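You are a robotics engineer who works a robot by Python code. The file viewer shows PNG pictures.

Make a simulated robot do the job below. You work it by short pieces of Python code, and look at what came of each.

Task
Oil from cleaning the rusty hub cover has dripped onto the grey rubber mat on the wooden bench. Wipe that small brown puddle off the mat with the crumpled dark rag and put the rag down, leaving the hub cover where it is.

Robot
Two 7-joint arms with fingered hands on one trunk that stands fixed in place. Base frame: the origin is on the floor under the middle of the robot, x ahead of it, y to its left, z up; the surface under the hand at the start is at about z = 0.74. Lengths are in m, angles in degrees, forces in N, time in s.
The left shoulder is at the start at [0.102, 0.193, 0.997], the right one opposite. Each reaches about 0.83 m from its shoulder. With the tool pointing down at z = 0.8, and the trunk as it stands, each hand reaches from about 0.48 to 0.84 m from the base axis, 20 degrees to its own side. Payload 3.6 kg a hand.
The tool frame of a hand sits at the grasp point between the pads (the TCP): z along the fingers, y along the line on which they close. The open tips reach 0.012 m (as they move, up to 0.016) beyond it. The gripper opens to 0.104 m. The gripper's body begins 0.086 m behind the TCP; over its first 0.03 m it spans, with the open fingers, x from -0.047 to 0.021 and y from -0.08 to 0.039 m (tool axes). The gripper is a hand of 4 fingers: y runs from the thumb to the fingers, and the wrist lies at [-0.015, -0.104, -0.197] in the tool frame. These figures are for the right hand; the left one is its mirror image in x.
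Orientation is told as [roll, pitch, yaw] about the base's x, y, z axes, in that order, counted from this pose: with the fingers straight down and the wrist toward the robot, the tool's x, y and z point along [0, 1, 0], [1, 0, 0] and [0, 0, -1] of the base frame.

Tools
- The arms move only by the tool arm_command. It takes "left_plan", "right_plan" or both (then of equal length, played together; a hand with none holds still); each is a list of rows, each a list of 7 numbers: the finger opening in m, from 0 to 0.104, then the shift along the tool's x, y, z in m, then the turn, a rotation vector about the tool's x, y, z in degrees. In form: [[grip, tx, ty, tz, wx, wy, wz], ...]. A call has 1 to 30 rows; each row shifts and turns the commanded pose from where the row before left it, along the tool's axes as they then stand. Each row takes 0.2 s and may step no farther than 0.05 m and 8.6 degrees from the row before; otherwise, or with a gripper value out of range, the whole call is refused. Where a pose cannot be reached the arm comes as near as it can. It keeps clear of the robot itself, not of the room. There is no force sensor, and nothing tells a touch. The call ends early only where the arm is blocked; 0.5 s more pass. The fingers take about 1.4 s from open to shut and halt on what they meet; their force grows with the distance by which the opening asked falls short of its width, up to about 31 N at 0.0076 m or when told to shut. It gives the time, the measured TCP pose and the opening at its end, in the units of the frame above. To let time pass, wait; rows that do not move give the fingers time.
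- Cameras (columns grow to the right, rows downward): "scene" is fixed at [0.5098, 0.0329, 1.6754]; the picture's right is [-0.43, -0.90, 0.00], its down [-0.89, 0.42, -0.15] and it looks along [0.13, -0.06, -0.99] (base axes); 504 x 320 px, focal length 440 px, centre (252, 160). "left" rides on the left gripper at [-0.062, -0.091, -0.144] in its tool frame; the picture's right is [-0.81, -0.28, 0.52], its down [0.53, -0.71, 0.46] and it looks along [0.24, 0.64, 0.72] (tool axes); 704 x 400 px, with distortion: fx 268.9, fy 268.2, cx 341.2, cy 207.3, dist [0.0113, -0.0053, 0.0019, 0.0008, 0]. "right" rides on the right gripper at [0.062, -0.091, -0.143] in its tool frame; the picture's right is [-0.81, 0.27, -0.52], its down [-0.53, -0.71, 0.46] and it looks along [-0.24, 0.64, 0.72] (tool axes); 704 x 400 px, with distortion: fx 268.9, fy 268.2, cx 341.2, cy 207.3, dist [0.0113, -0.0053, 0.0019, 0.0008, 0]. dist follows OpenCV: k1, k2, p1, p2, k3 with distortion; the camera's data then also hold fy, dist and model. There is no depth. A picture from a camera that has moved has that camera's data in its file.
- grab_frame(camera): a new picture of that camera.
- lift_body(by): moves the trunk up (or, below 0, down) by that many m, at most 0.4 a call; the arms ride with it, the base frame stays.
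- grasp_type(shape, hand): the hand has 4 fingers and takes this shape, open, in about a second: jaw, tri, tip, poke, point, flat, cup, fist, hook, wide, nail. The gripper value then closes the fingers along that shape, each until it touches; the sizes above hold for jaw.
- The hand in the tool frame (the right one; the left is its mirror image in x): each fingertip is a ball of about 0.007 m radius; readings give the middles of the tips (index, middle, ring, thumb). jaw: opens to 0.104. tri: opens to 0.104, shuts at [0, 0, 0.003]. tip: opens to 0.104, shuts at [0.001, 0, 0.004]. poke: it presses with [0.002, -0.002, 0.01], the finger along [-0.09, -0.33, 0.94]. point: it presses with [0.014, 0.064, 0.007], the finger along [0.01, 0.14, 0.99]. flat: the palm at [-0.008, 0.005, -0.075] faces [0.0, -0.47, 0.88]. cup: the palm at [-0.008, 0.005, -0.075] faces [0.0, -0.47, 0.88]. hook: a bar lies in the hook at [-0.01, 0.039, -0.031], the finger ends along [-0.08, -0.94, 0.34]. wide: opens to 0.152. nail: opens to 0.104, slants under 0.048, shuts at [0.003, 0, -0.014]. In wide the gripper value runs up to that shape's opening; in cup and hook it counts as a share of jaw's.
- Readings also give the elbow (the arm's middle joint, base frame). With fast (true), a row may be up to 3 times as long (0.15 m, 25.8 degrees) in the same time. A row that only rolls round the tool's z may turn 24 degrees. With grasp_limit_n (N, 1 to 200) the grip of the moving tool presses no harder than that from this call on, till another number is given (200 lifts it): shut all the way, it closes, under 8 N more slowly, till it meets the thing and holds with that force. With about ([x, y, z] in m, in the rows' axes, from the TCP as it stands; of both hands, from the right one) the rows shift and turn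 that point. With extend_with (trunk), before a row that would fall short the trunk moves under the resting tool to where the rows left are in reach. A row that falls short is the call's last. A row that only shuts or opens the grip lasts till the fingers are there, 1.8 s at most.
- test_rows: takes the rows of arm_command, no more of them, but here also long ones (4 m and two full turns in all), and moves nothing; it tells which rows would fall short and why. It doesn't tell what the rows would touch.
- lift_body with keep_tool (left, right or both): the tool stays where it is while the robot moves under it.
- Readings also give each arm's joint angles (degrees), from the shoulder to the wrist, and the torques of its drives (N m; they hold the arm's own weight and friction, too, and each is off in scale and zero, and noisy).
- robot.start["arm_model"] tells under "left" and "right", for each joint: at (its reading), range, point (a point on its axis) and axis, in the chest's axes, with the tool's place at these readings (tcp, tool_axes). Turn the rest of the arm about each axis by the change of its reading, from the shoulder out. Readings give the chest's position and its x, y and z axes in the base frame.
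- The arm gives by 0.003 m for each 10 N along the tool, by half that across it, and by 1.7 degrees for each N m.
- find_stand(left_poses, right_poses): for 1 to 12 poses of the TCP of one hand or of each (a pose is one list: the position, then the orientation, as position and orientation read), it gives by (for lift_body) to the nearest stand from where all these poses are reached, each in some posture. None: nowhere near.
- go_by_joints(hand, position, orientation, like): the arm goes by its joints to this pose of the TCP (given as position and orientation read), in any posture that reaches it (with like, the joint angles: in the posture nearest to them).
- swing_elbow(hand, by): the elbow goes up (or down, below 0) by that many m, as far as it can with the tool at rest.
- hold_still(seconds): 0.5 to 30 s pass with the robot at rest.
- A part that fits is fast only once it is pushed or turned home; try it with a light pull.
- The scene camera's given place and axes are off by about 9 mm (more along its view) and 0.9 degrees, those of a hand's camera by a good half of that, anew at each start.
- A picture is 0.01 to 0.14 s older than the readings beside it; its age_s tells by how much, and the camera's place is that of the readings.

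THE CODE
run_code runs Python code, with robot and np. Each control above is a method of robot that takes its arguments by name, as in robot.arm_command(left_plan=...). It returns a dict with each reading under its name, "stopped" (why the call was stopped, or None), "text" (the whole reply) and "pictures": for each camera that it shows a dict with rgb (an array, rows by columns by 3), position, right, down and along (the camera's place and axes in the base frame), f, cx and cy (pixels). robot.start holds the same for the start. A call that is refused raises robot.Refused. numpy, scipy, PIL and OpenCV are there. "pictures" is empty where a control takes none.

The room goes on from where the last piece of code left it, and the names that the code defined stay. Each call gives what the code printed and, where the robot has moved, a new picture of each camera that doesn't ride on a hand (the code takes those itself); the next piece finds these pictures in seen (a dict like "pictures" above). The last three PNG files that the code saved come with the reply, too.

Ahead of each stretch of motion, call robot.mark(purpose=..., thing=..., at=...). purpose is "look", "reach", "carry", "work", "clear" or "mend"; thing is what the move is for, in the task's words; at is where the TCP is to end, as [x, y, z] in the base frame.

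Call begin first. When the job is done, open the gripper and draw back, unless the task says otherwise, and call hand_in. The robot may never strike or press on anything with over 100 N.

Request:
begin()

```text
The code runs in /workdir/runs/start0.
clock: 0.0
left_position: [0.5452, 0.2552, 0.9695]
left_orientation: [0.0, 0.0, 0.0]
left_grip_width: 0.1035
left_shape: jaw
left_fingertips: [[-0.0062, 0.0581, 0.003], [0.0111, 0.0591, 0.0037], [0.0287, 0.0607, -0.0005], [0.0004, -0.0591, 0.0019]]
left_joint angles: [107.0, 45.7, -24.8, 111.3, 58.7, -115.2, 36.0]
left_joint torques: [13.68, 2.52, 4.74, 0.63, -0.4, 0.69, 0.16]
left_elbow: [0.3243, 0.4072, 0.9424]
right_position: [0.4954, -0.1935, 1.0275]
right_orientation: [0.0, 0.0, 0.1]
right_grip_width: 0.1037
right_shape: jaw
right_fingertips: [[0.0062, 0.0582, 0.0033], [-0.0107, 0.0595, 0.0045], [-0.0284, 0.0591, 0.0], [-0.0002, -0.0589, 0.0022]]
right_joint angles: [130.7, 48.3, -44.8, 116.1, -103.4, 115.1, -124.1]
right_joint torques: [13.85, -0.3, 5.57, -1.0, -0.62, -0.54, 0.07]
right_elbow: [0.3244, -0.4107, 1.0262]
trunk travel left (down, up): [-0.225, 0.311]
chest position: [0.0858, 0.0007, 1.0102]
chest axes: [[0.7872, -0.0002, -0.6166], [0.0002, 1.0, 0.0], [0.6166, -0.0001, 0.7872]]
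at 0 s; pictures: scene
```

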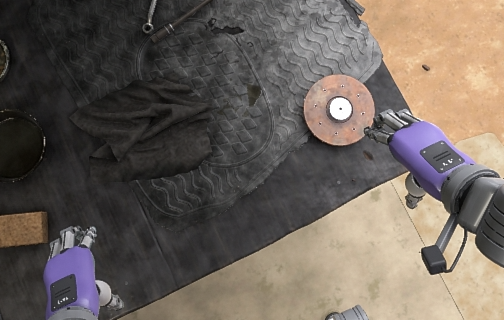

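```python
from PIL import Image
import cv2
print(robot.start.keys())
s=robot.start['pictures']['scene']
print({k:v for k,v in s.items() if k!='rgb'})
Image.fromarray(s['rgb']).resize((1512,960),Image.BICUBIC).save('scene.png')
L=robot.grab_frame(camera='left'); R=robot.grab_frame(camera='right')
print(L['text']); print(R['text'])
for n,p in (('left',L),('right',R)):
    q=p['pictures'][n]
    print({k:v for k,v in q.items() if k!='rgb'})
    Image.fromarray(q['rgb']).resize((1408,800),Image.BICUBIC).save(n+'.png')
print(robot.start['arm_model'])
```

```text
dict_keys(['stopped', 'text', 'clock', 'left_position', 'left_orientation', 'left_grip_width', 'left_shape', 'left_fingertips', 'left_joint angles', 'left_joint torques', 'left_elbow', 'right_position', 'right_orientation', 'right_grip_width', 'right_shape', 'right_fingertips', 'right_joint angles', 'right_joint torques', 'right_elbow', 'trunk travel left (down, up)', 'chest position', 'chest axes', 'pictures', 'arm_model'])
{'position': array([0.5098, 0.0329, 1.6754]), 'right': array([-0.426 , -0.9047,  0.    ]), 'down': array([-0.8948,  0.4212, -0.1482]), 'along': array([ 0.134 , -0.0631, -0.989 ]), 'f': 439.6, 'cx': 252.0, 'cy': 160.0, 'age_s': 0.088}
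taken
taken
{'position': array([0.4546, 0.1929, 1.1131]), 'right': array([-0.276 , -0.8103, -0.5169]), 'down': array([-0.7139,  0.533 , -0.4543]), 'along': array([ 0.6436,  0.2437, -0.7255]), 'f': 268.9, 'cx': 341.2, 'cy': 207.3, 'fy': 268.2, 'dist': array([ 0.0113, -0.0053,  0.0019,  0.0008,  0.    ]), 'model': 'radial', 'age_s': 0.033}
{'position': array([ 0.4036, -0.1329,  1.1701]), 'right': array([ 0.2744, -0.8103,  0.5177]), 'down': array([-0.7141, -0.5323, -0.4548]), 'along': array([ 0.6441, -0.2449, -0.7247]), 'f': 268.9, 'cx': 341.2, 'cy': 207.3, 'fy': 268.2, 'dist': array([ 0.0113, -0.0053,  0.0019,  0.0008,  0.    ]), 'model': 'radial', 'age_s': 0.054}
{'left': {'at': [107.01, 45.67, -24.81, 111.26, 58.66, -115.17, 36.05], 'range': [[-66.0, 170.0], [-23.0, 147.0], [-147.0, 147.0], [2.0, 144.0], [-164.0, 164.0], [-115.0, 115.0], [-172.0, 172.0]], 'point': [[0.02, 0.1246, 0.0], [0.02, 0.1926, 0.0], [0.0826, 0.2596, 0.0191], [0.2291, 0.4072, 0.0917], [0.227, 0.3745, 0.1826], [0.1835, 0.2702, 0.3425], [0.2366, 0.2702, 0.3283]], 'axis': [[0.0, -1.0, 0.0], [-0.2925, 0.0, 0.9563], [-0.6683, -0.7153, -0.2044], [0.7436, -0.6344, -0.2113], [0.2223, 0.5326, -0.8167], [-0.1518, -0.8085, -0.5686], [-0.9662, 0.0001, 0.2578]], 'slides': [False, False, False, False, False, False, False], 'tcp': [0.3873, 0.2552, 0.2516], 'tool_axes': [[0.0001, 1.0, 0.0], [0.7874, -0.0001, 0.6165], [0.6165, -0.0001, -0.7874]]}, 'right': {'at': [130.75, 48.33, -44.84, 116.11, -103.4, 115.1, -124.12], 'range': [[-66.0, 170.0], [-23.0, 147.0], [-147.0, 147.0], [2.0, 144.0], [-164.0, 164.0], [-115.0, 115.0], [-172.0, 172.0]], 'point': [[0.02, -0.1246, 0.0], [0.02, -0.1926, 0.0], [0.0672, -0.2625, 0.0406], [0.1753, -0.412, 0.1611], [0.162, -0.3564, 0.2391], [0.1073, -0.2096, 0.3566], [0.1605, -0.2096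, 0.3424]], 'axis': [[0.0, -1.0, 0.0], [0.6527, 0.0, -0.7576], [0.5037, -0.747, 0.434], [-0.8615, -0.4714, 0.1885], [-0.279, 0.7497, 0.6001], [-0.213, 0.561, -0.7999], [0.9663, -0.0002, -0.2574]], 'slides': [False, False, False, False, False, False, False], 'tcp': [0.3112, -0.1947, 0.2658], 'tool_axes': [[0.0002, 1.0, 0.0], [0.7871, -0.0002, 0.6168], [0.6168, -0.0001, -0.7871]]}}
at 0 s; pictures: scene.png, left.png, right.png
```

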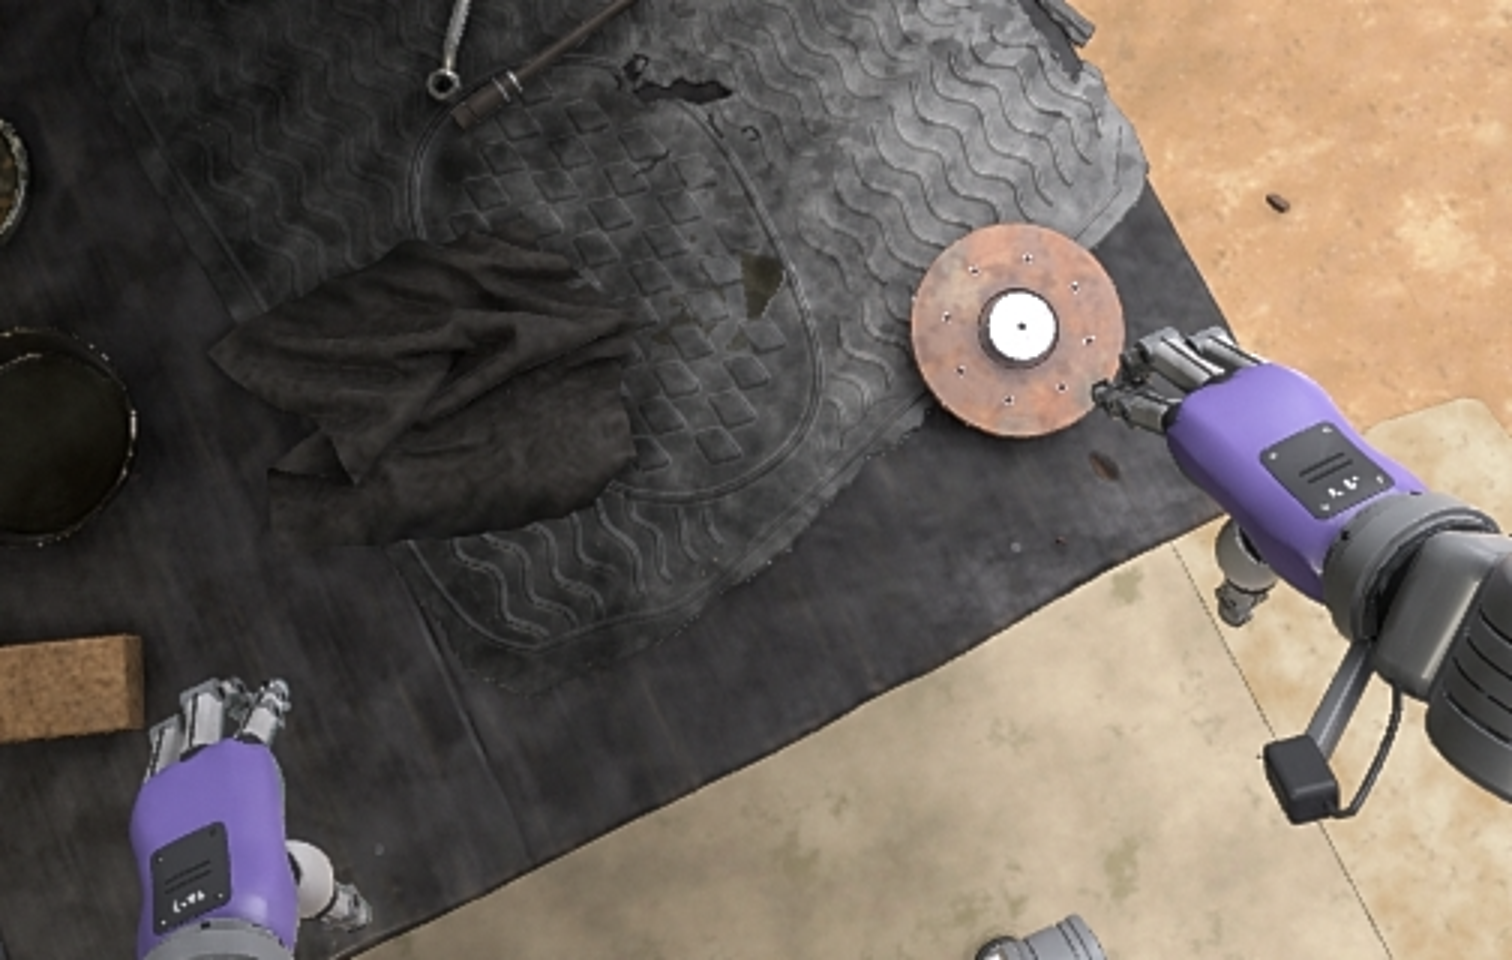

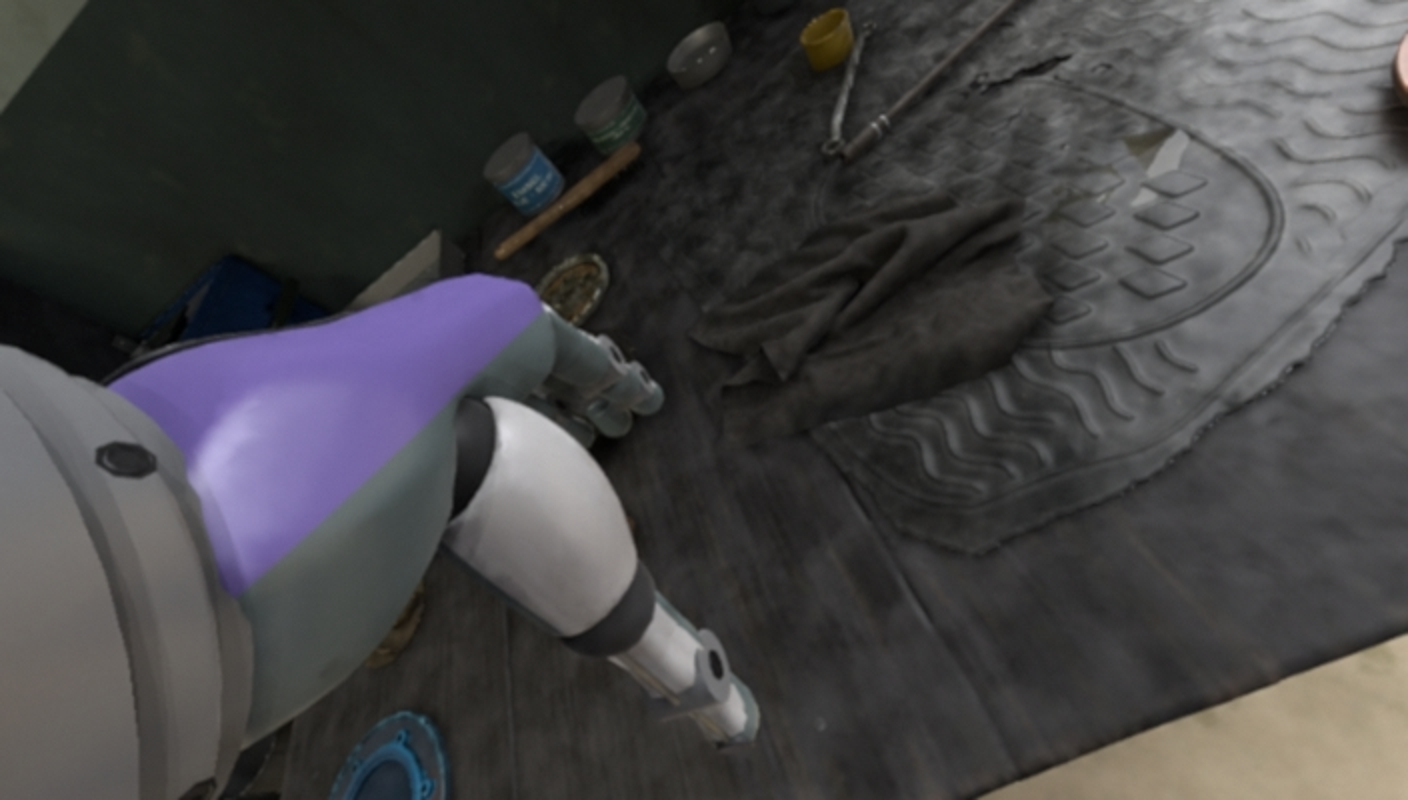

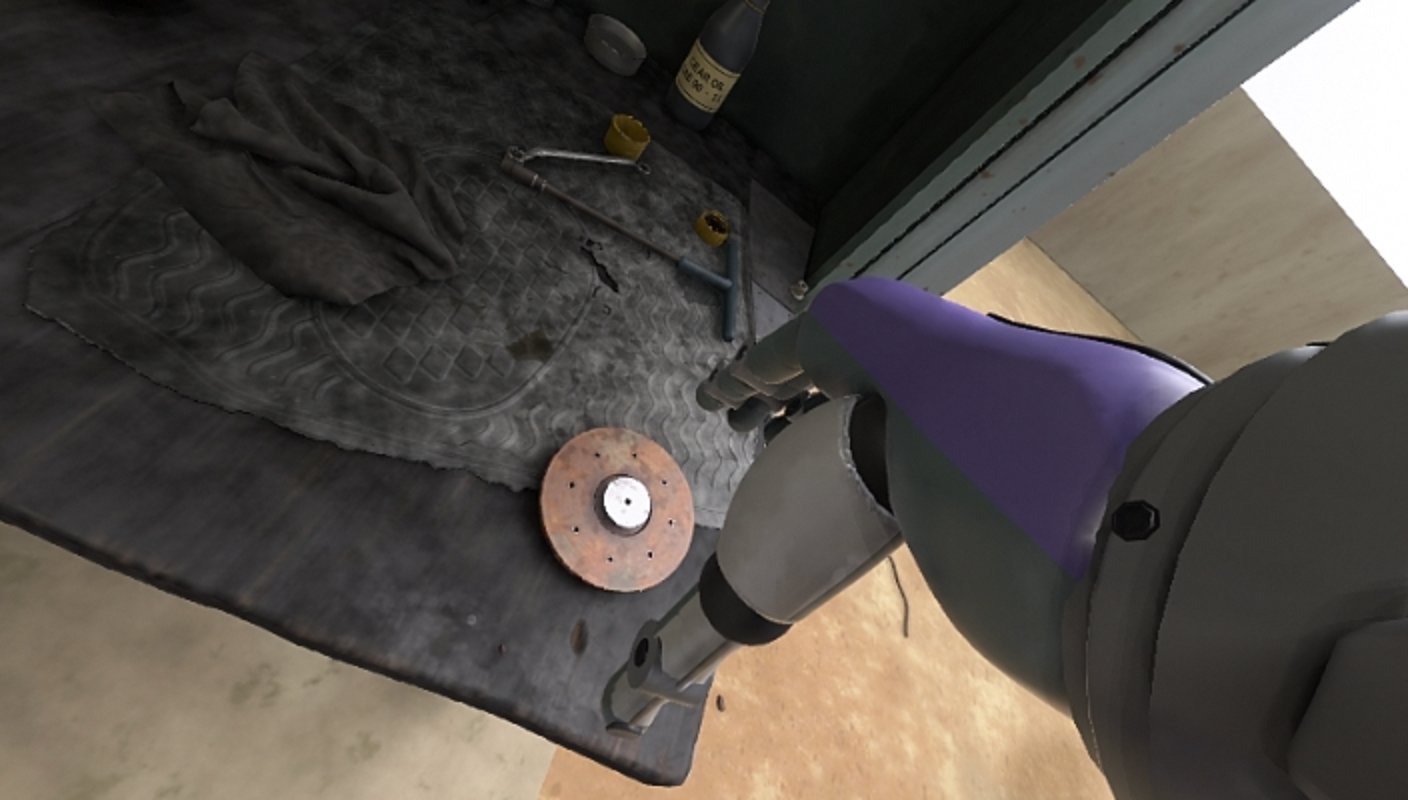

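```python
S0=robot.start['pictures']['scene']; L0=L['pictures']['left']; R0=R['pictures']['right']
def proj(c,P):
    P=np.asarray(P,float); d=P-np.asarray(c['position'])
    x=d@np.asarray(c['right']); y=d@np.asarray(c['down']); z=d@np.asarray(c['along'])
    x=x/z;y=y/z
    if 'dist' in c:
        k1,k2,p1,p2,k3=c['dist']; r2=x*x+y*y; k=1+k1*r2+k2*r2*r2+k3*r2**3
        x,y=x*k+2*p1*x*y+p2*(r2+2*x*x), y*k+p1*(r2+2*y*y)+2*p2*x*y
    return np.stack([c['f']*x+c['cx'],c.get('fy',c['f'])*y+c['cy']],-1)
def ray(c,u,v):
    if 'dist' in c:
        K=np.array([[c['f'],0,c['cx']],[0,c['fy'],c['cy']],[0,0,1]])
        x,y=cv2.undistortPoints(np.array([[[u,v]]],float),K,np.asarray(c['dist'],float))[0,0]
    else:
        x=(u-c['cx'])/c['f'];y=(v-c['cy'])/c['f']
    d=x*np.asarray(c['right'])+y*np.asarray(c['down'])+np.asarray(c['along'])
    return np.asarray(c['position']),d/np.linalg.norm(d)
def onz(c,u,v,z):
    o,d=ray(c,u,v); return o+d*(z-o[2])/d[2]
def tri(*obs):
    A=np.zeros((3,3));b=np.zeros(3);rs=[ray(*o) for o in obs]
    for o,d in rs:
        M=np.eye(3)-np.outer(d,d);A+=M;b+=M@o
    p=np.linalg.solve(A,b)
    return p,[float(np.linalg.norm(np.cross(p-o,d))) for o,d in rs]
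def ortho(c,z,x0=0.45,x1=0.95,y0=-0.25,y1=0.40,res=0.0005,gain=1.0,grid=True):
    xs=np.arange(x1,x0,-res);ys=np.arange(y1,y0,-res)
    X,Y=np.meshgrid(xs,ys,indexing='ij')
    uv=proj(c,np.stack([X,Y,np.full_like(X,z)],-1)).astype(np.float32)
    im=cv2.remap(c['rgb'],uv[...,0],uv[...,1],cv2.INTER_CUBIC)
    im=np.clip(255*(im/255.*gain)**0.8,0,255).astype(np.uint8)
    if grid:
        for x in np.arange(np.ceil(x0/0.05)*0.05,x1,0.05):
            r=int((x1-x)/res); cv2.putText(im,'%.2f'%x,(0,r),0,0.45,(255,255,0))
            for y in np.arange(np.ceil(y0/0.05)*0.05,y1,0.05):
                cc=int((y1-y)/res); cv2.drawMarker(im,(cc,r),(0,255,255),cv2.MARKER_CROSS,7,1)
        for y in np.arange(np.ceil(y0/0.05)*0.05,y1,0.05):
            cc=int((y1-y)/res); cv2.putText(im,'%.2f'%y,(cc-15,12),0,0.45,(255,255,0))
    return im
for n,c in (('oS',S0),('oL',L0),('oR',R0)):
    Image.fromarray(ortho(c,0.742,gain=1.8)).save(n+'.png')
print(tri((S0,1022/3-.33,326/3-.33),(R0,627/2-.25,501/2-.25)))
print(tri((S0,443/3-.33,83/3-.33),(R0,516/2-.25,153/2-.25),(L0,832/2-.25,148/2-.25)))
```

```text
(array([ 0.65846463, -0.25492742,  0.73631449]), [0.0031368673390604696, 0.0031368673390606396])
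(array([1.01716946, 0.04974852, 0.7229885 ]), [0.008794657299769519, 0.0025425589938204303, 0.006426620862893415])
at 0 s; pictures: oS.png, oL.png, oR.png
```

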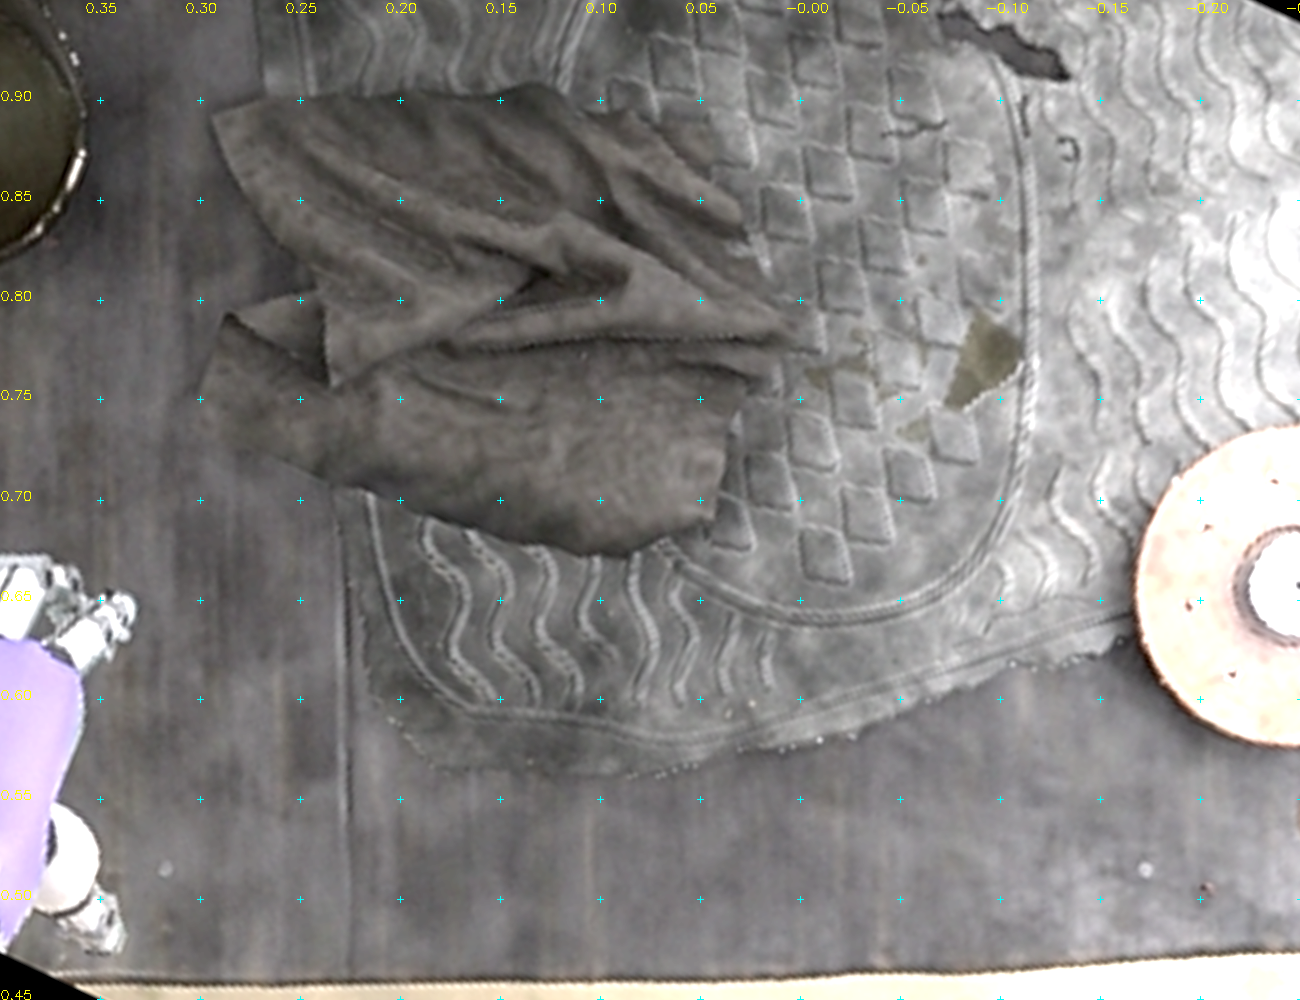

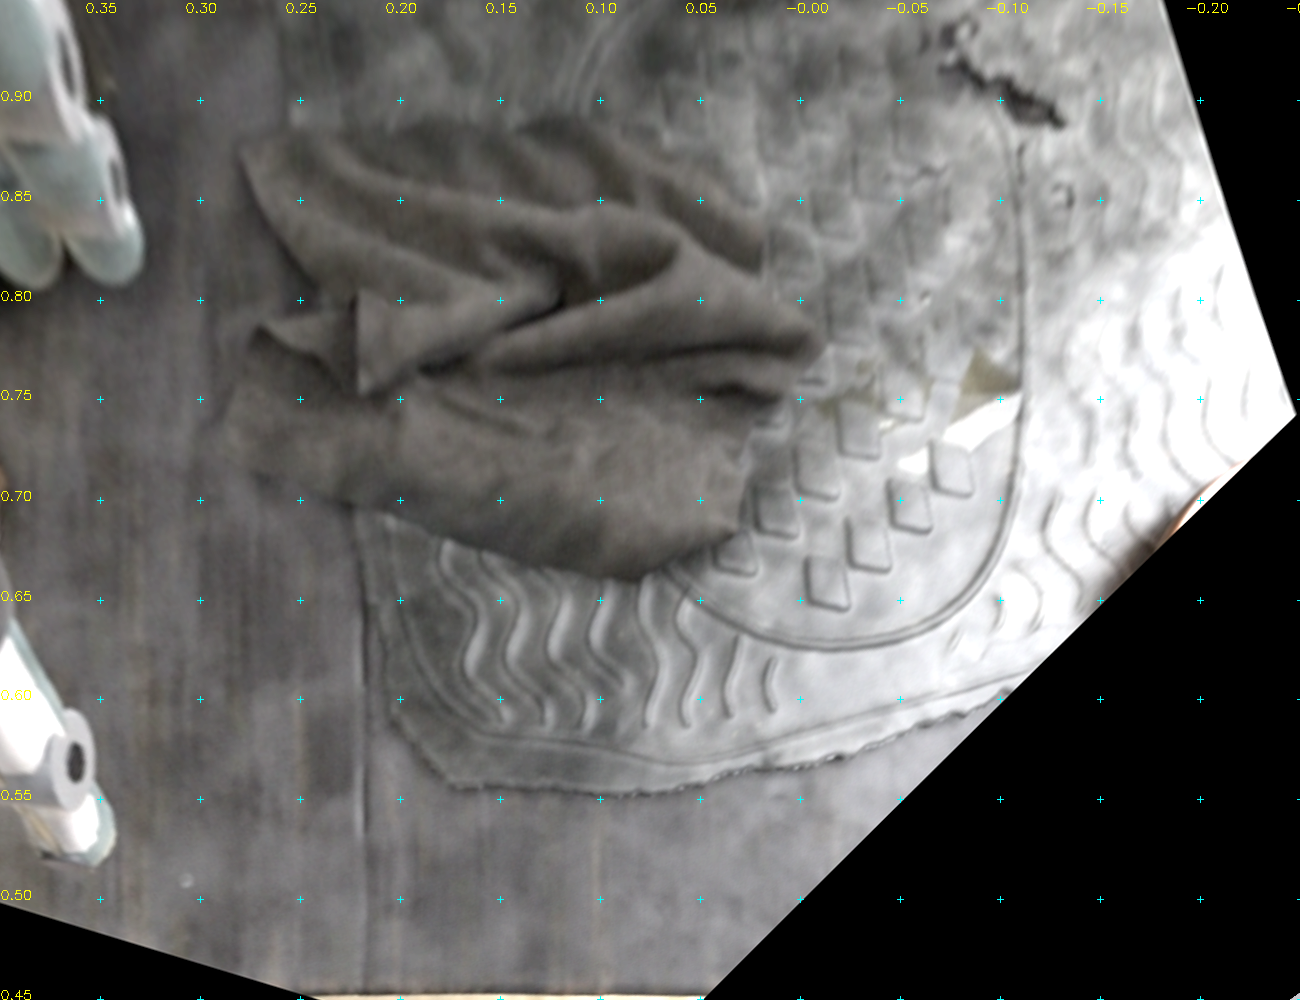

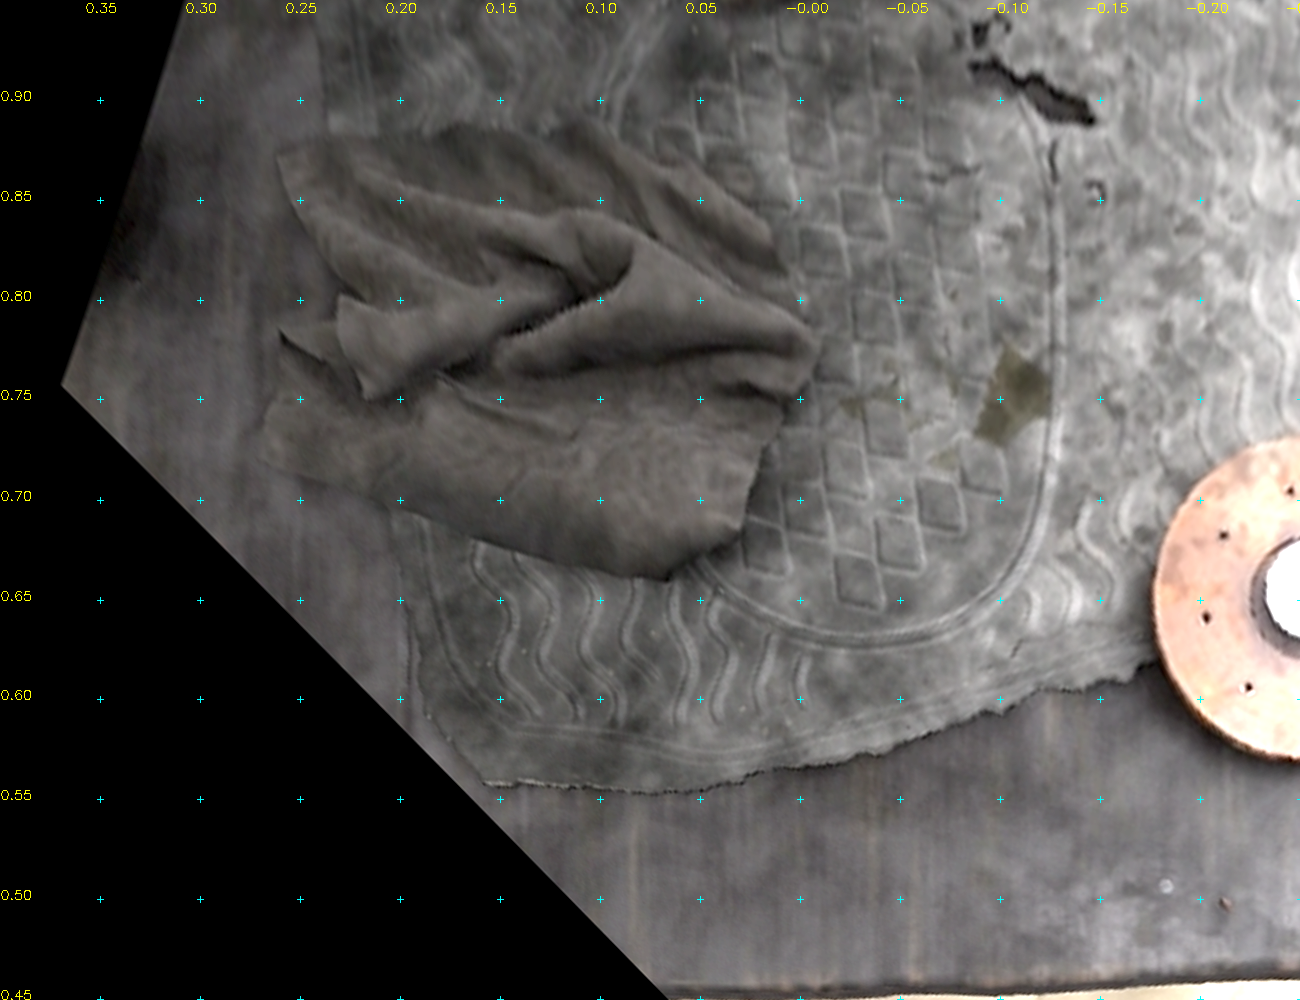

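```python
def zoom(c,box,k=8,g=1.6,name=None):
    a=c['rgb'][box[1]:box[3],box[0]:box[2]]
    a=np.clip(255*(a/255.*g)**0.9,0,255).astype(np.uint8)
    im=cv2.resize(a,None,fx=k,fy=k,interpolation=cv2.INTER_CUBIC)
    if name: Image.fromarray(im).save(name)
    return im
zoom(S0,(190,55,290,135),k=12,g=1.8,name='a.png')
zoom(L0,(500,40,620,130),k=10,g=1.5,name='b.png')
zoom(R0,(200,125,300,205),k=12,g=1.8,name='c.png')
```

```text
at 0 s; pictures: a.png, b.png, c.png
```

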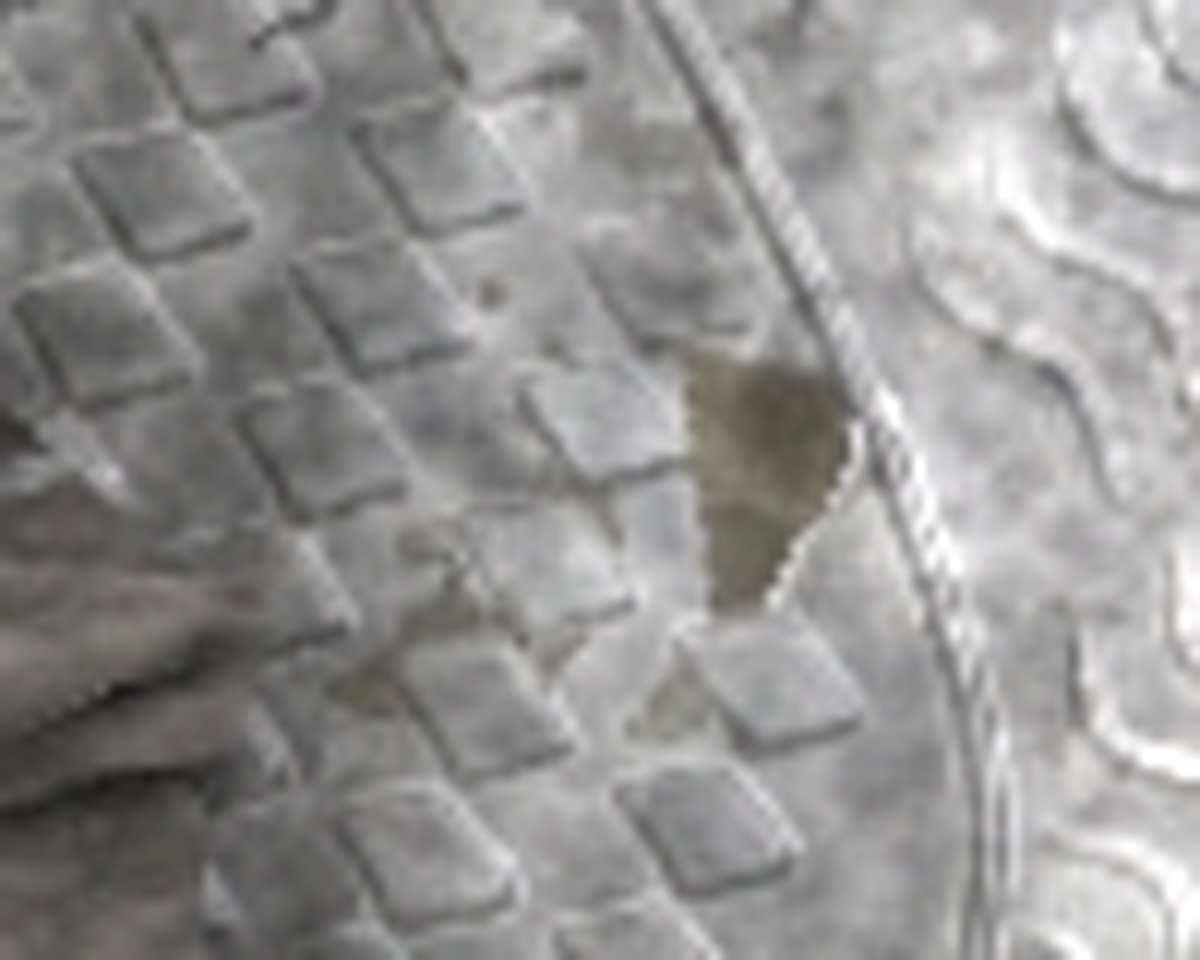

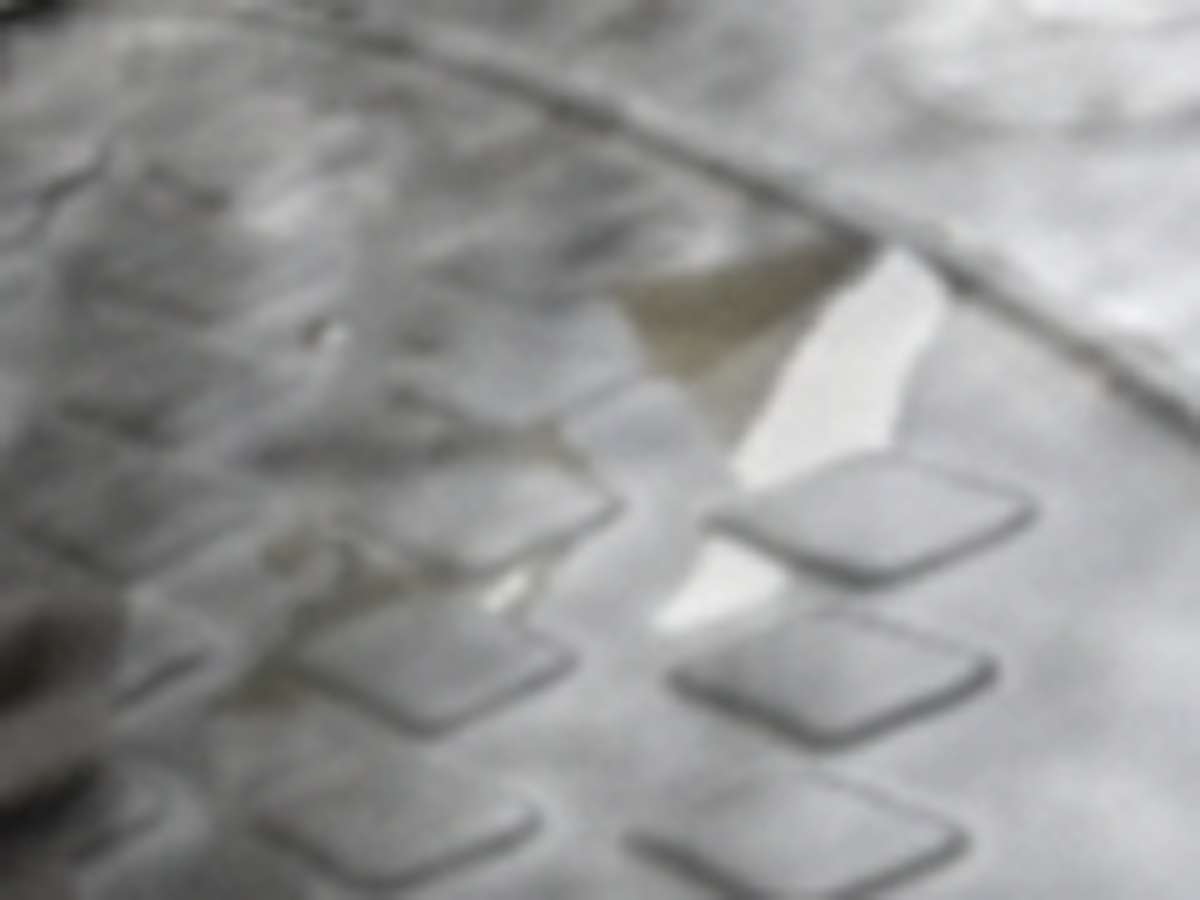

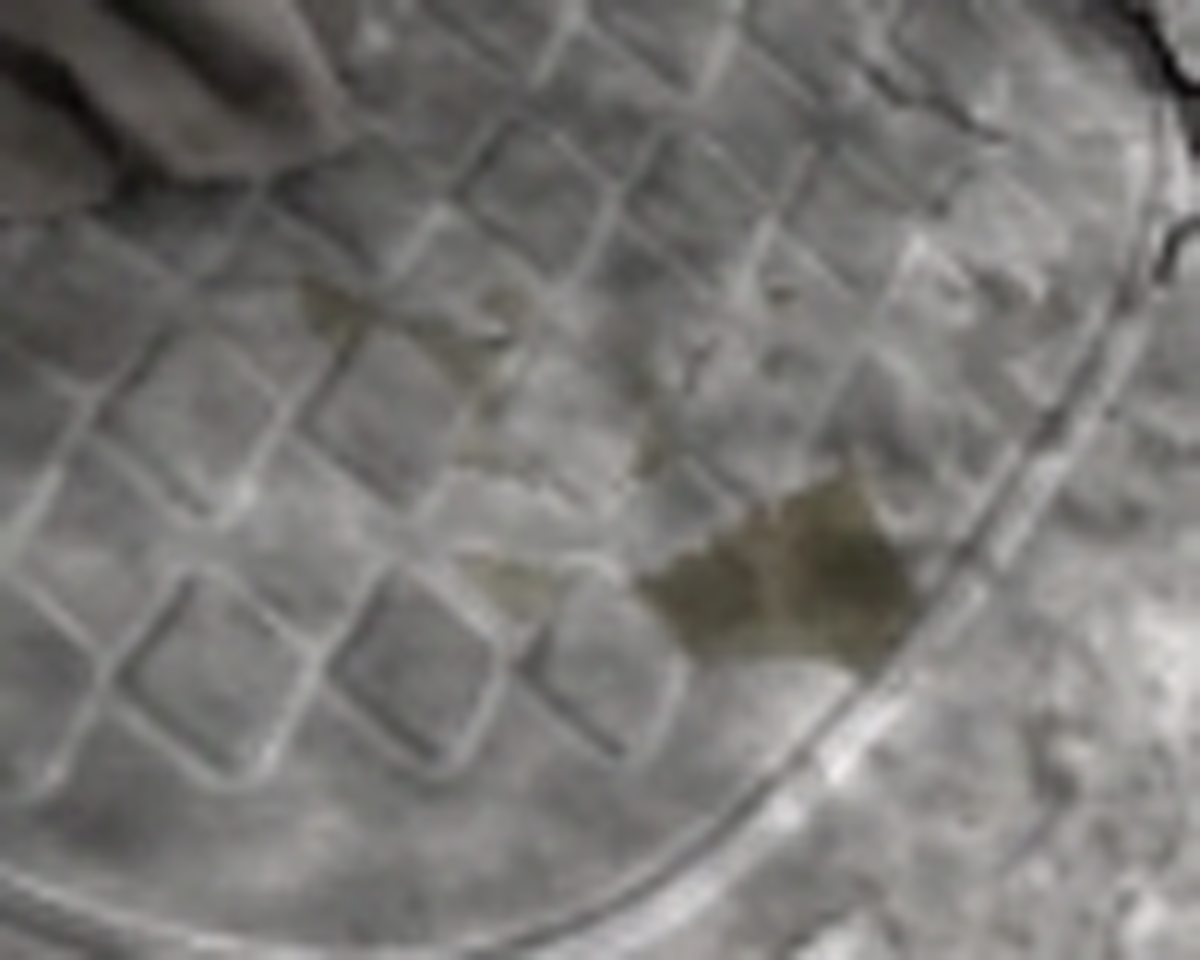

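```python
from scipy.spatial.transform import Rotation as Rot
R_0=np.array([[0,1,0],[1,0,0],[0,0,-1]],float).T
def Rof(o): return Rot.from_euler('xyz',o,degrees=True).as_matrix()@R_0
def oof(Rm): return Rot.from_matrix(Rm@R_0.T).as_euler('xyz',degrees=True)
def tips(r,h): return np.asarray(r[h+'_position'])+np.asarray(r[h+'_fingertips'])@Rof(r[h+'_orientation']).T
st=robot.start
def draw(c,pts,box,k,g=1.3,rad=0.007):
    im=zoom(c,box,k,g).copy()
    for p in pts:
        uv=proj(c,p); z=(p-c['position'])@c['along']
        cv2.circle(im,(int((uv[0]-box[0]+.5)*k),int((uv[1]-box[1]+.5)*k)),int(rad*c['f']/z*k),(255,0,0),1)
    return im
a=draw(L0,tips(st,'left'),(250,150,420,400),4);b=draw(R0,tips(st,'right'),(280,150,450,400),4)
Image.fromarray(np.hstack([a,b])).save('a.png')
a=draw(S0,tips(st,'left'),(30,210,140,320),7);b=draw(S0,tips(st,'right'),(345,100,455,210),7)
Image.fromarray(np.hstack([a,b])).save('b.png')
```

```text
at 0 s; pictures: a.png, b.png
```

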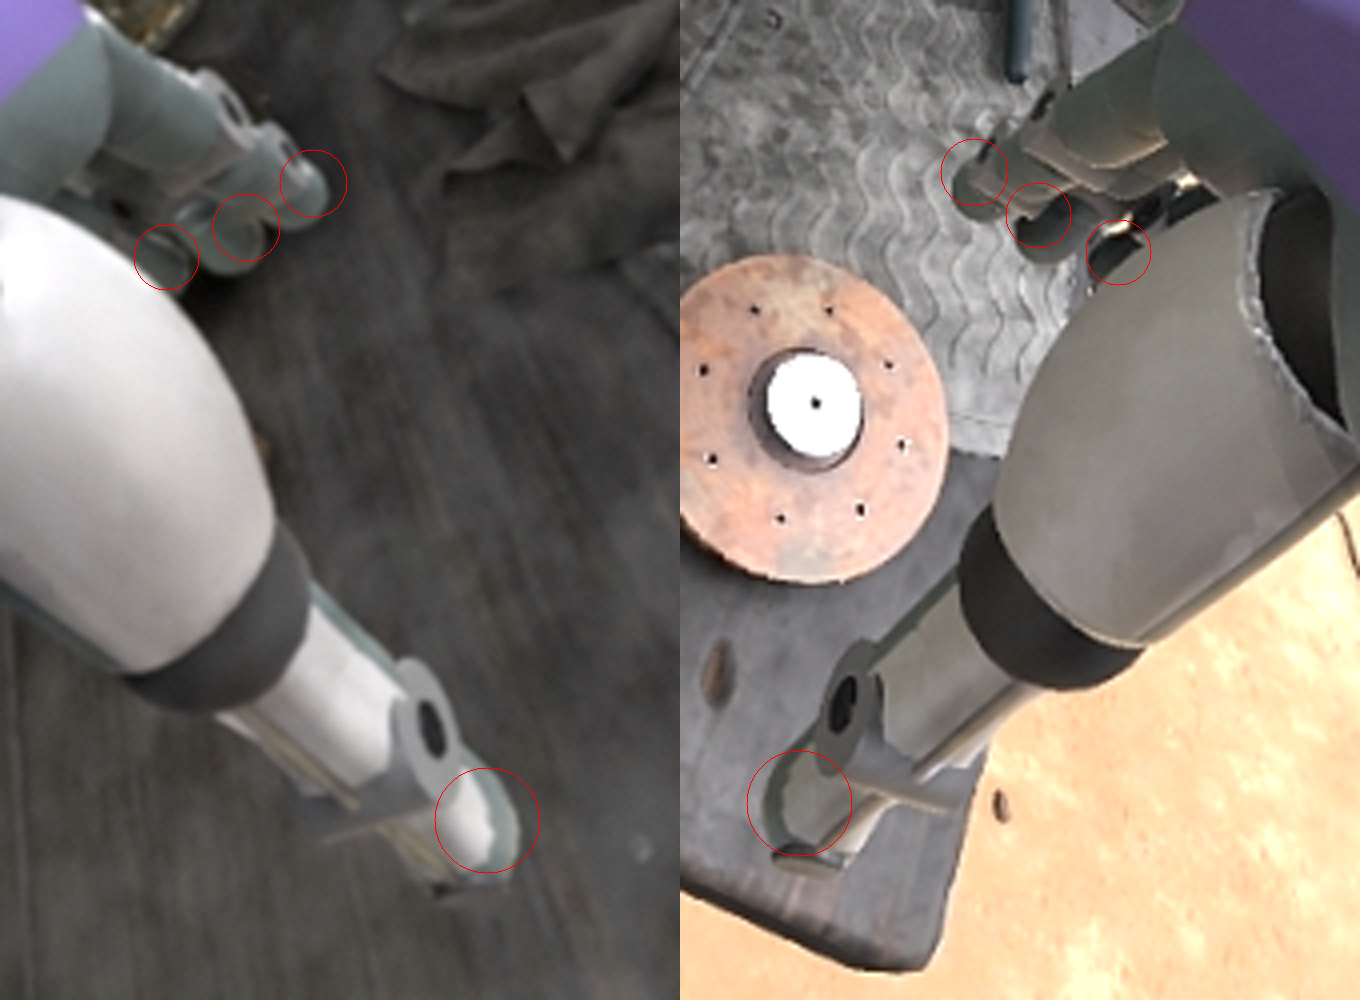

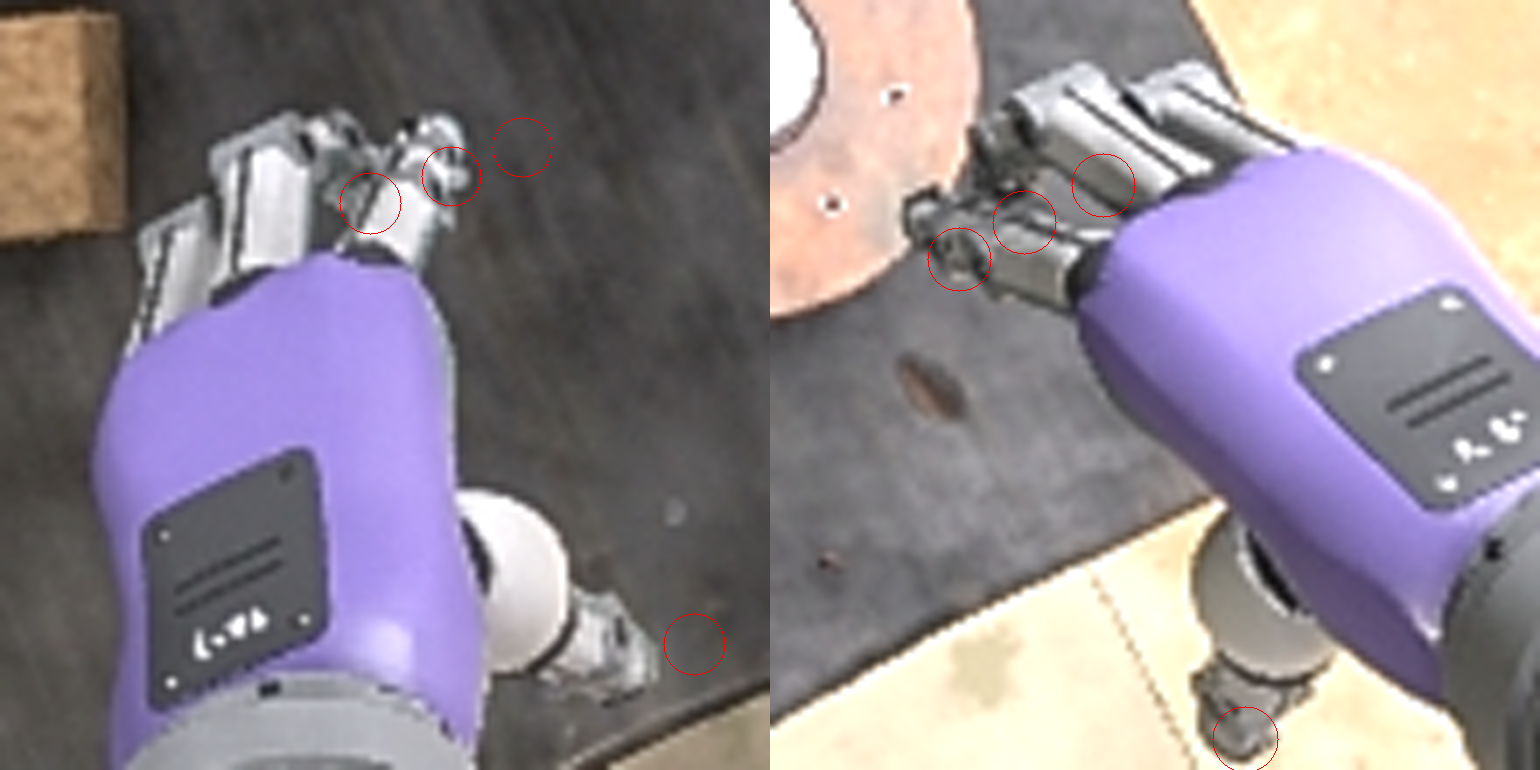

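```python
from scipy.optimize import least_squares
def o2w(px,z=0.742,x1=0.95,y1=0.40,res=0.0005): return np.array([x1-px[1]*res,y1-px[0]*res,z])
F=[dict(S=(1070,77),L=(1063,126),R=(1095,123)),dict(S=(1068,150),L=(1063,197),R=(1097,190)),
dict(S=(848,585),L=(848,610),R=(883,610)),dict(S=(890,543),L=(889,571),R=(924,571)),dict(S=(933,502),L=(930,533),R=(965,532)),
dict(S=(977,463),L=(971,495),R=(1005,494)),dict(S=(752,550),L=(755,574),R=(790,574)),dict(S=(985,310),L=(977,349),R=(1010,343)),
dict(S=(165,870),L=(186,881)),dict(S=(1146,870),R=(1166,886)),dict(S=(1207,887),R=(1226,902)),
dict(S=(945,408),L=(942,440),R=(976,433)),dict(S=(921,260),L=(925,300),R=(953,295)),dict(S=(940,15),L=(943,66),R=(972,66)),
dict(S=(213,116),L=(241,152),R=(277,157)),dict(S=(227,313),L=(258,328),R=(279,329)),dict(S=(331,387),L=(361,396),R=(366,399)),dict(S=(628,268),L=(680,240),R=(634,248))]
C0={'S':S0,'L':L0,'R':R0}
obs=[{k:proj(C0[k],o2w(v)) for k,v in f.items()} for f in F]
obs.append(dict(S=np.array([1022/3-.33,326/3-.33]),R=np.array([627/2-.25,501/2-.25])))
obs.append(dict(S=np.array([443/3-.33,83/3-.33]),R=np.array([516/2-.25,153/2-.25]),L=np.array([832/2-.25,148/2-.25])))
tl,tr=tips(st,'left'),tips(st,'right')
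def zp(p,box,k): return np.array([p[0]/k+box[0]-.5,p[1]/k+box[1]-.5])
known=[('L',tl[0],zp((298,198),(250,150),4),1),('L',tl[1],zp((232,240),(250,150),4),1),('L',tl[3],zp((470,825),(250,150),4),2),
('R',tr[0],zp((305,188),(280,150),4),1),('R',tr[1],zp((368,230),(280,150),4),1),('R',tr[3],zp((132,808),(280,150),4),2),
('S',tl[0],zp((432,142),(30,210),7),1.2),('S',tl[3],zp((625,660),(30,210),7),1.5),('S',tr[0],zp((162,215),(345,100),7),1.2),('S',tr[3],zp((475,728),(345,100),7),1.2)]
def adj(c,p):
    A=np.stack([c['right'],c['down'],c['along']],1); u,_,vt=np.linalg.svd(A);A=u@vt
    d=dict(c); d['position']=c['position']+A@p[:3]; B=A@Rot.from_rotvec(p[3:6]).as_matrix()
    d['right'],d['down'],d['along']=B.T
    return d
P0=np.array([tri(*[(C0[k],*v) for k,v in o.items()])[0] for o in obs])
def resid(x):
    cs={k:adj(C0[k],x[6*i:6*i+6]) for i,k in enumerate('SLR')}
    P=x[18:].reshape(-1,3); r=[]
    for p,o in zip(P,obs):
        for k,v in o.items(): r+=list((proj(cs[k],p)-v)/0.6)
    for k,p,v,s in known: r+=list((proj(cs[k],p)-v)/s)
    r+=list(x[0:3]/np.array([.006,.006,.01]))+list(x[3:6]/np.radians(.6))
    for i in (6,12): r+=list(x[i:i+3]/.0035)+list(x[i+3:i+6]/np.radians(.35))
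    return np.array(r)
sol=least_squares(resid,np.r_[np.zeros(18),P0.ravel()],loss='soft_l1',x_scale=0.01)
x=sol.x; np.set_printoptions(precision=4,suppress=True,linewidth=150)
print(x[:18].reshape(3,6)); print(x[18:].reshape(-1,3)); print(np.round(resid(x),1))
cov=np.linalg.inv(sol.jac.T@sol.jac); print(np.sqrt(np.diag(cov))[18:].reshape(-1,3)[:6])
cal={k:x[6*i:6*i+6].copy() for i,k in enumerate('SLR')}
S1,L1,R1=[adj(C0[k],cal[k]) for k in 'SLR']
```

```text
[[ 0.0077  0.0023  0.0255 -0.0039  0.0045  0.006 ]
 [ 0.0027 -0.0023 -0.0028  0.0008  0.0016 -0.0028]
 [-0.0005 -0.0031 -0.0045 -0.0003 -0.0076  0.0031]]
[[ 0.8933 -0.1416  0.739 ]
 [ 0.8577 -0.1415  0.7392]
 [ 0.6475 -0.0329  0.7379]
 [ 0.6675 -0.0537  0.7379]
 [ 0.6871 -0.0748  0.7378]
 [ 0.7062 -0.0955  0.7381]
 [ 0.6655  0.0145  0.7382]
 [ 0.7809 -0.0986  0.7385]
 [ 0.5104  0.3048  0.7319]
 [ 0.507  -0.1777  0.7361]
 [ 0.4987 -0.208   0.7363]
 [ 0.7338 -0.0802  0.7393]
 [ 0.8031 -0.0695  0.7417]
 [ 0.9225 -0.0793  0.74  ]
 [ 0.8765  0.2749  0.7406]
 [ 0.7794  0.2648  0.7505]
 [ 0.7388  0.2139  0.7595]
 [ 0.7867  0.0704  0.7855]
 [ 0.6414 -0.2444  0.7656]
 [ 0.9867  0.0459  0.7451]]
[-0.4  0.3  0.1  0.1  0.6 -0.   0.5 -0.1 -0.3 -0.2 -0.4  0.2  0.1 -0.4  0.2  0.3 -0.  -0.3  0.4 -0.2  0.1  0.3 -0.  -0.5  0.4 -0.  -0.   0.1  0.
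 -0.3 -0.3  0.1  0.2  0.2  0.3 -0.2 -0.6 -0.7  0.4  0.2 -0.2 -0.1 -1.2  0.3 -0.  -0.4  0.1  0.9 -1.   0.3  0.5 -0.2 -0.   0.   0.   0.   0.3 -0.3
 -0.3 -0.  -0.4 -0.7  0.  -0.4 -1.2  0.9  0.8  0.4 -0.7 -0.3 -0.   0.3  0.6  0.5 -0.4  0.3  1.  -0.4 -0.2 -0.   0.3 -0.1 -0.1 -0.   0.4 -1.7 -0.3
 -0.2 -0.9  0.4  0.6  0.4 -0.5  0.2  0.4 -0.2  0.7 -0.1  0.1  0.8  0.3 -1.  -0.3  0.2  0.3  0.1 -0.8  0.2 -0.1  0.6  0.1 -0.5  0.2 -0.5  0.4 -0.3
 -1.1  0.4 -0.2  0.  -0.2 -0.1  0.7 -0.   0.6  1.1 -0.7  0.6  0.9  1.2 -0.6 -0.8  1.3  0.4  2.6 -0.4  0.4  0.6  0.8 -0.7 -0.8  0.1  0.3 -0.5 -0.1
 -0.9 -1.3 -0.1 -1.2  0.5]
[[0.0046 0.0022 0.0048]
 [0.0042 0.0021 0.0047]
 [0.0023 0.0015 0.0036]
 [0.0024 0.0015 0.0038]
 [0.0026 0.0016 0.0038]
 [0.0027 0.0017 0.004 ]]
at 0 s; pictures: none, as the robot has not moved
```

```python
from scipy import ndimage as ndi
def sweep(cams,x0,x1,y0,y1,zs,res=0.001,win=5):
    xs=np.arange(x1,x0,-res);ys=np.arange(y1,y0,-res)
    X,Y=np.meshgrid(xs,ys,indexing='ij'); sc=[]
    gs=[np.log(cv2.GaussianBlur(c['rgb'].astype(np.float32).mean(2),(0,0),0.6)+8) for c in cams]
    for z in zs:
        ims=[]
        for c,g in zip(cams,gs):
            uv=proj(c,np.stack([X,Y,np.full_like(X,z)],-1)).astype(np.float32)
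            a=cv2.remap(g,uv[...,0],uv[...,1],cv2.INTER_CUBIC)
            a=cv2.GaussianBlur(a,(0,0),1.2); a=a-cv2.GaussianBlur(a,(0,0),7); ims.append(a)
        s=0;n=0
        G=lambda a:cv2.GaussianBlur(a,(0,0),win)
        for i in range(len(ims)):
            for j in range(i):
                s=s+G(ims[i]*ims[j])/np.sqrt(G(ims[i]**2)*G(ims[j]**2)+1e-9);n+=1
        sc.append(s/n)
    sc=np.array(sc); sc=ndi.gaussian_filter(sc,(0.8,1.5,1.5))
    return xs,ys,zs[sc.argmax(0)],sc.max(0)
xs,ys,H,Q=sweep([S1,L1,R1],0.62,0.92,-0.15,0.32,np.arange(0.73,0.805,0.0015))
import matplotlib; matplotlib.use('Agg'); import matplotlib.pyplot as plt
def showH(xs,ys,H,Q,c,name,vmax=0.795):
    fig,ax=plt.subplots(2,1,figsize=(13,15)); ext=[ys[0],ys[-1],xs[-1],xs[0]]
    m=ax[0].imshow(np.where(Q>0.4,H,np.nan),extent=ext,cmap='turbo',vmin=0.733,vmax=vmax); plt.colorbar(m,ax=ax[0]); ax[0].grid(alpha=.3)
    X,Y=np.meshgrid(xs,ys,indexing='ij'); Hs=ndi.median_filter(H,15)
    uv=proj(c,np.stack([X,Y,Hs],-1)).astype(np.float32)
    im=cv2.remap(c['rgb'],uv[...,0],uv[...,1],cv2.INTER_CUBIC)
    m=ax[1].imshow(np.clip(im/255*2.2,0,1)**.8,extent=ext); plt.colorbar(m,ax=ax[1]); ax[1].grid(alpha=.3)
    plt.tight_layout(); plt.savefig(name,dpi=90); plt.close()
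showH(xs,ys,H,Q,S1,'a.png')
zoom(R0,(30,10,250,170),k=6,g=2.6,name='b.png'); zoom(L0,(330,80,550,240),k=6,g=2.6,name='c.png')
```

```text
Traceback (most recent call last):
  File "code6", line 22, in <module>
    import matplotlib; matplotlib.use('Agg'); import matplotlib.pyplot as plt
    ^^^^^^^^^^^^^^^^^
ModuleNotFoundError: No module named 'matplotlib'
at 0 s; pictures: none, as the robot has not moved
```

```python
def showH(xs,ys,H,Q,c,name,vmin=0.735,vmax=0.795,k=2.5,g=2.2):
    hm=cv2.applyColorMap(np.clip((H-vmin)/(vmax-vmin)*255,0,255).astype(np.uint8),cv2.COLORMAP_TURBO)[...,::-1].copy(); hm[Q<0.35]=0
    X,Y=np.meshgrid(xs,ys,indexing='ij'); Hs=ndi.gaussian_filter(ndi.median_filter(H,15),2)
    uv=proj(c,np.stack([X,Y,Hs],-1)).astype(np.float32)
    im=cv2.remap(c['rgb'],uv[...,0],uv[...,1],cv2.INTER_CUBIC); im=(np.clip(im/255*g,0,1)**.8*255).astype(np.uint8)
    out=[]; res=xs[0]-xs[1]
    for n,a in enumerate((hm,im)):
        a=cv2.resize(a,None,fx=k,fy=k,interpolation=cv2.INTER_CUBIC)
        for x in np.arange(np.ceil(xs[-1]/.025)*.025,xs[0],.025):
            r=int((xs[0]-x)/res*k); cv2.putText(a,'%.3f'%x,(0,r),0,.4,(255,255,0))
            for y in np.arange(np.ceil(ys[-1]/.025)*.025,ys[0],.025):
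                cc=int((ys[0]-y)/res*k); cv2.drawMarker(a,(cc,r),(255,255,255),cv2.MARKER_CROSS,5,1)
                if n==0: cv2.putText(a,'%d'%round((H[min(int(r/k),len(xs)-1),min(int(cc/k),len(ys)-1)]-0.7)*1000),(cc+2,r-2),0,.4,(255,255,255))
                cv2.putText(a,'%.3f'%y,(cc-18,12),0,.4,(255,255,0))
        out.append(a)
    Image.fromarray(np.vstack(out)).save(name)
showH(xs,ys,H,Q,S1,'a.png')
zoom(R0,(30,10,250,170),k=6,g=2.6,name='b.png'); zoom(L0,(330,80,550,240),k=6,g=2.6,name='c.png');
```

```text
at 0 s; pictures: a.png, b.png, c.png
```

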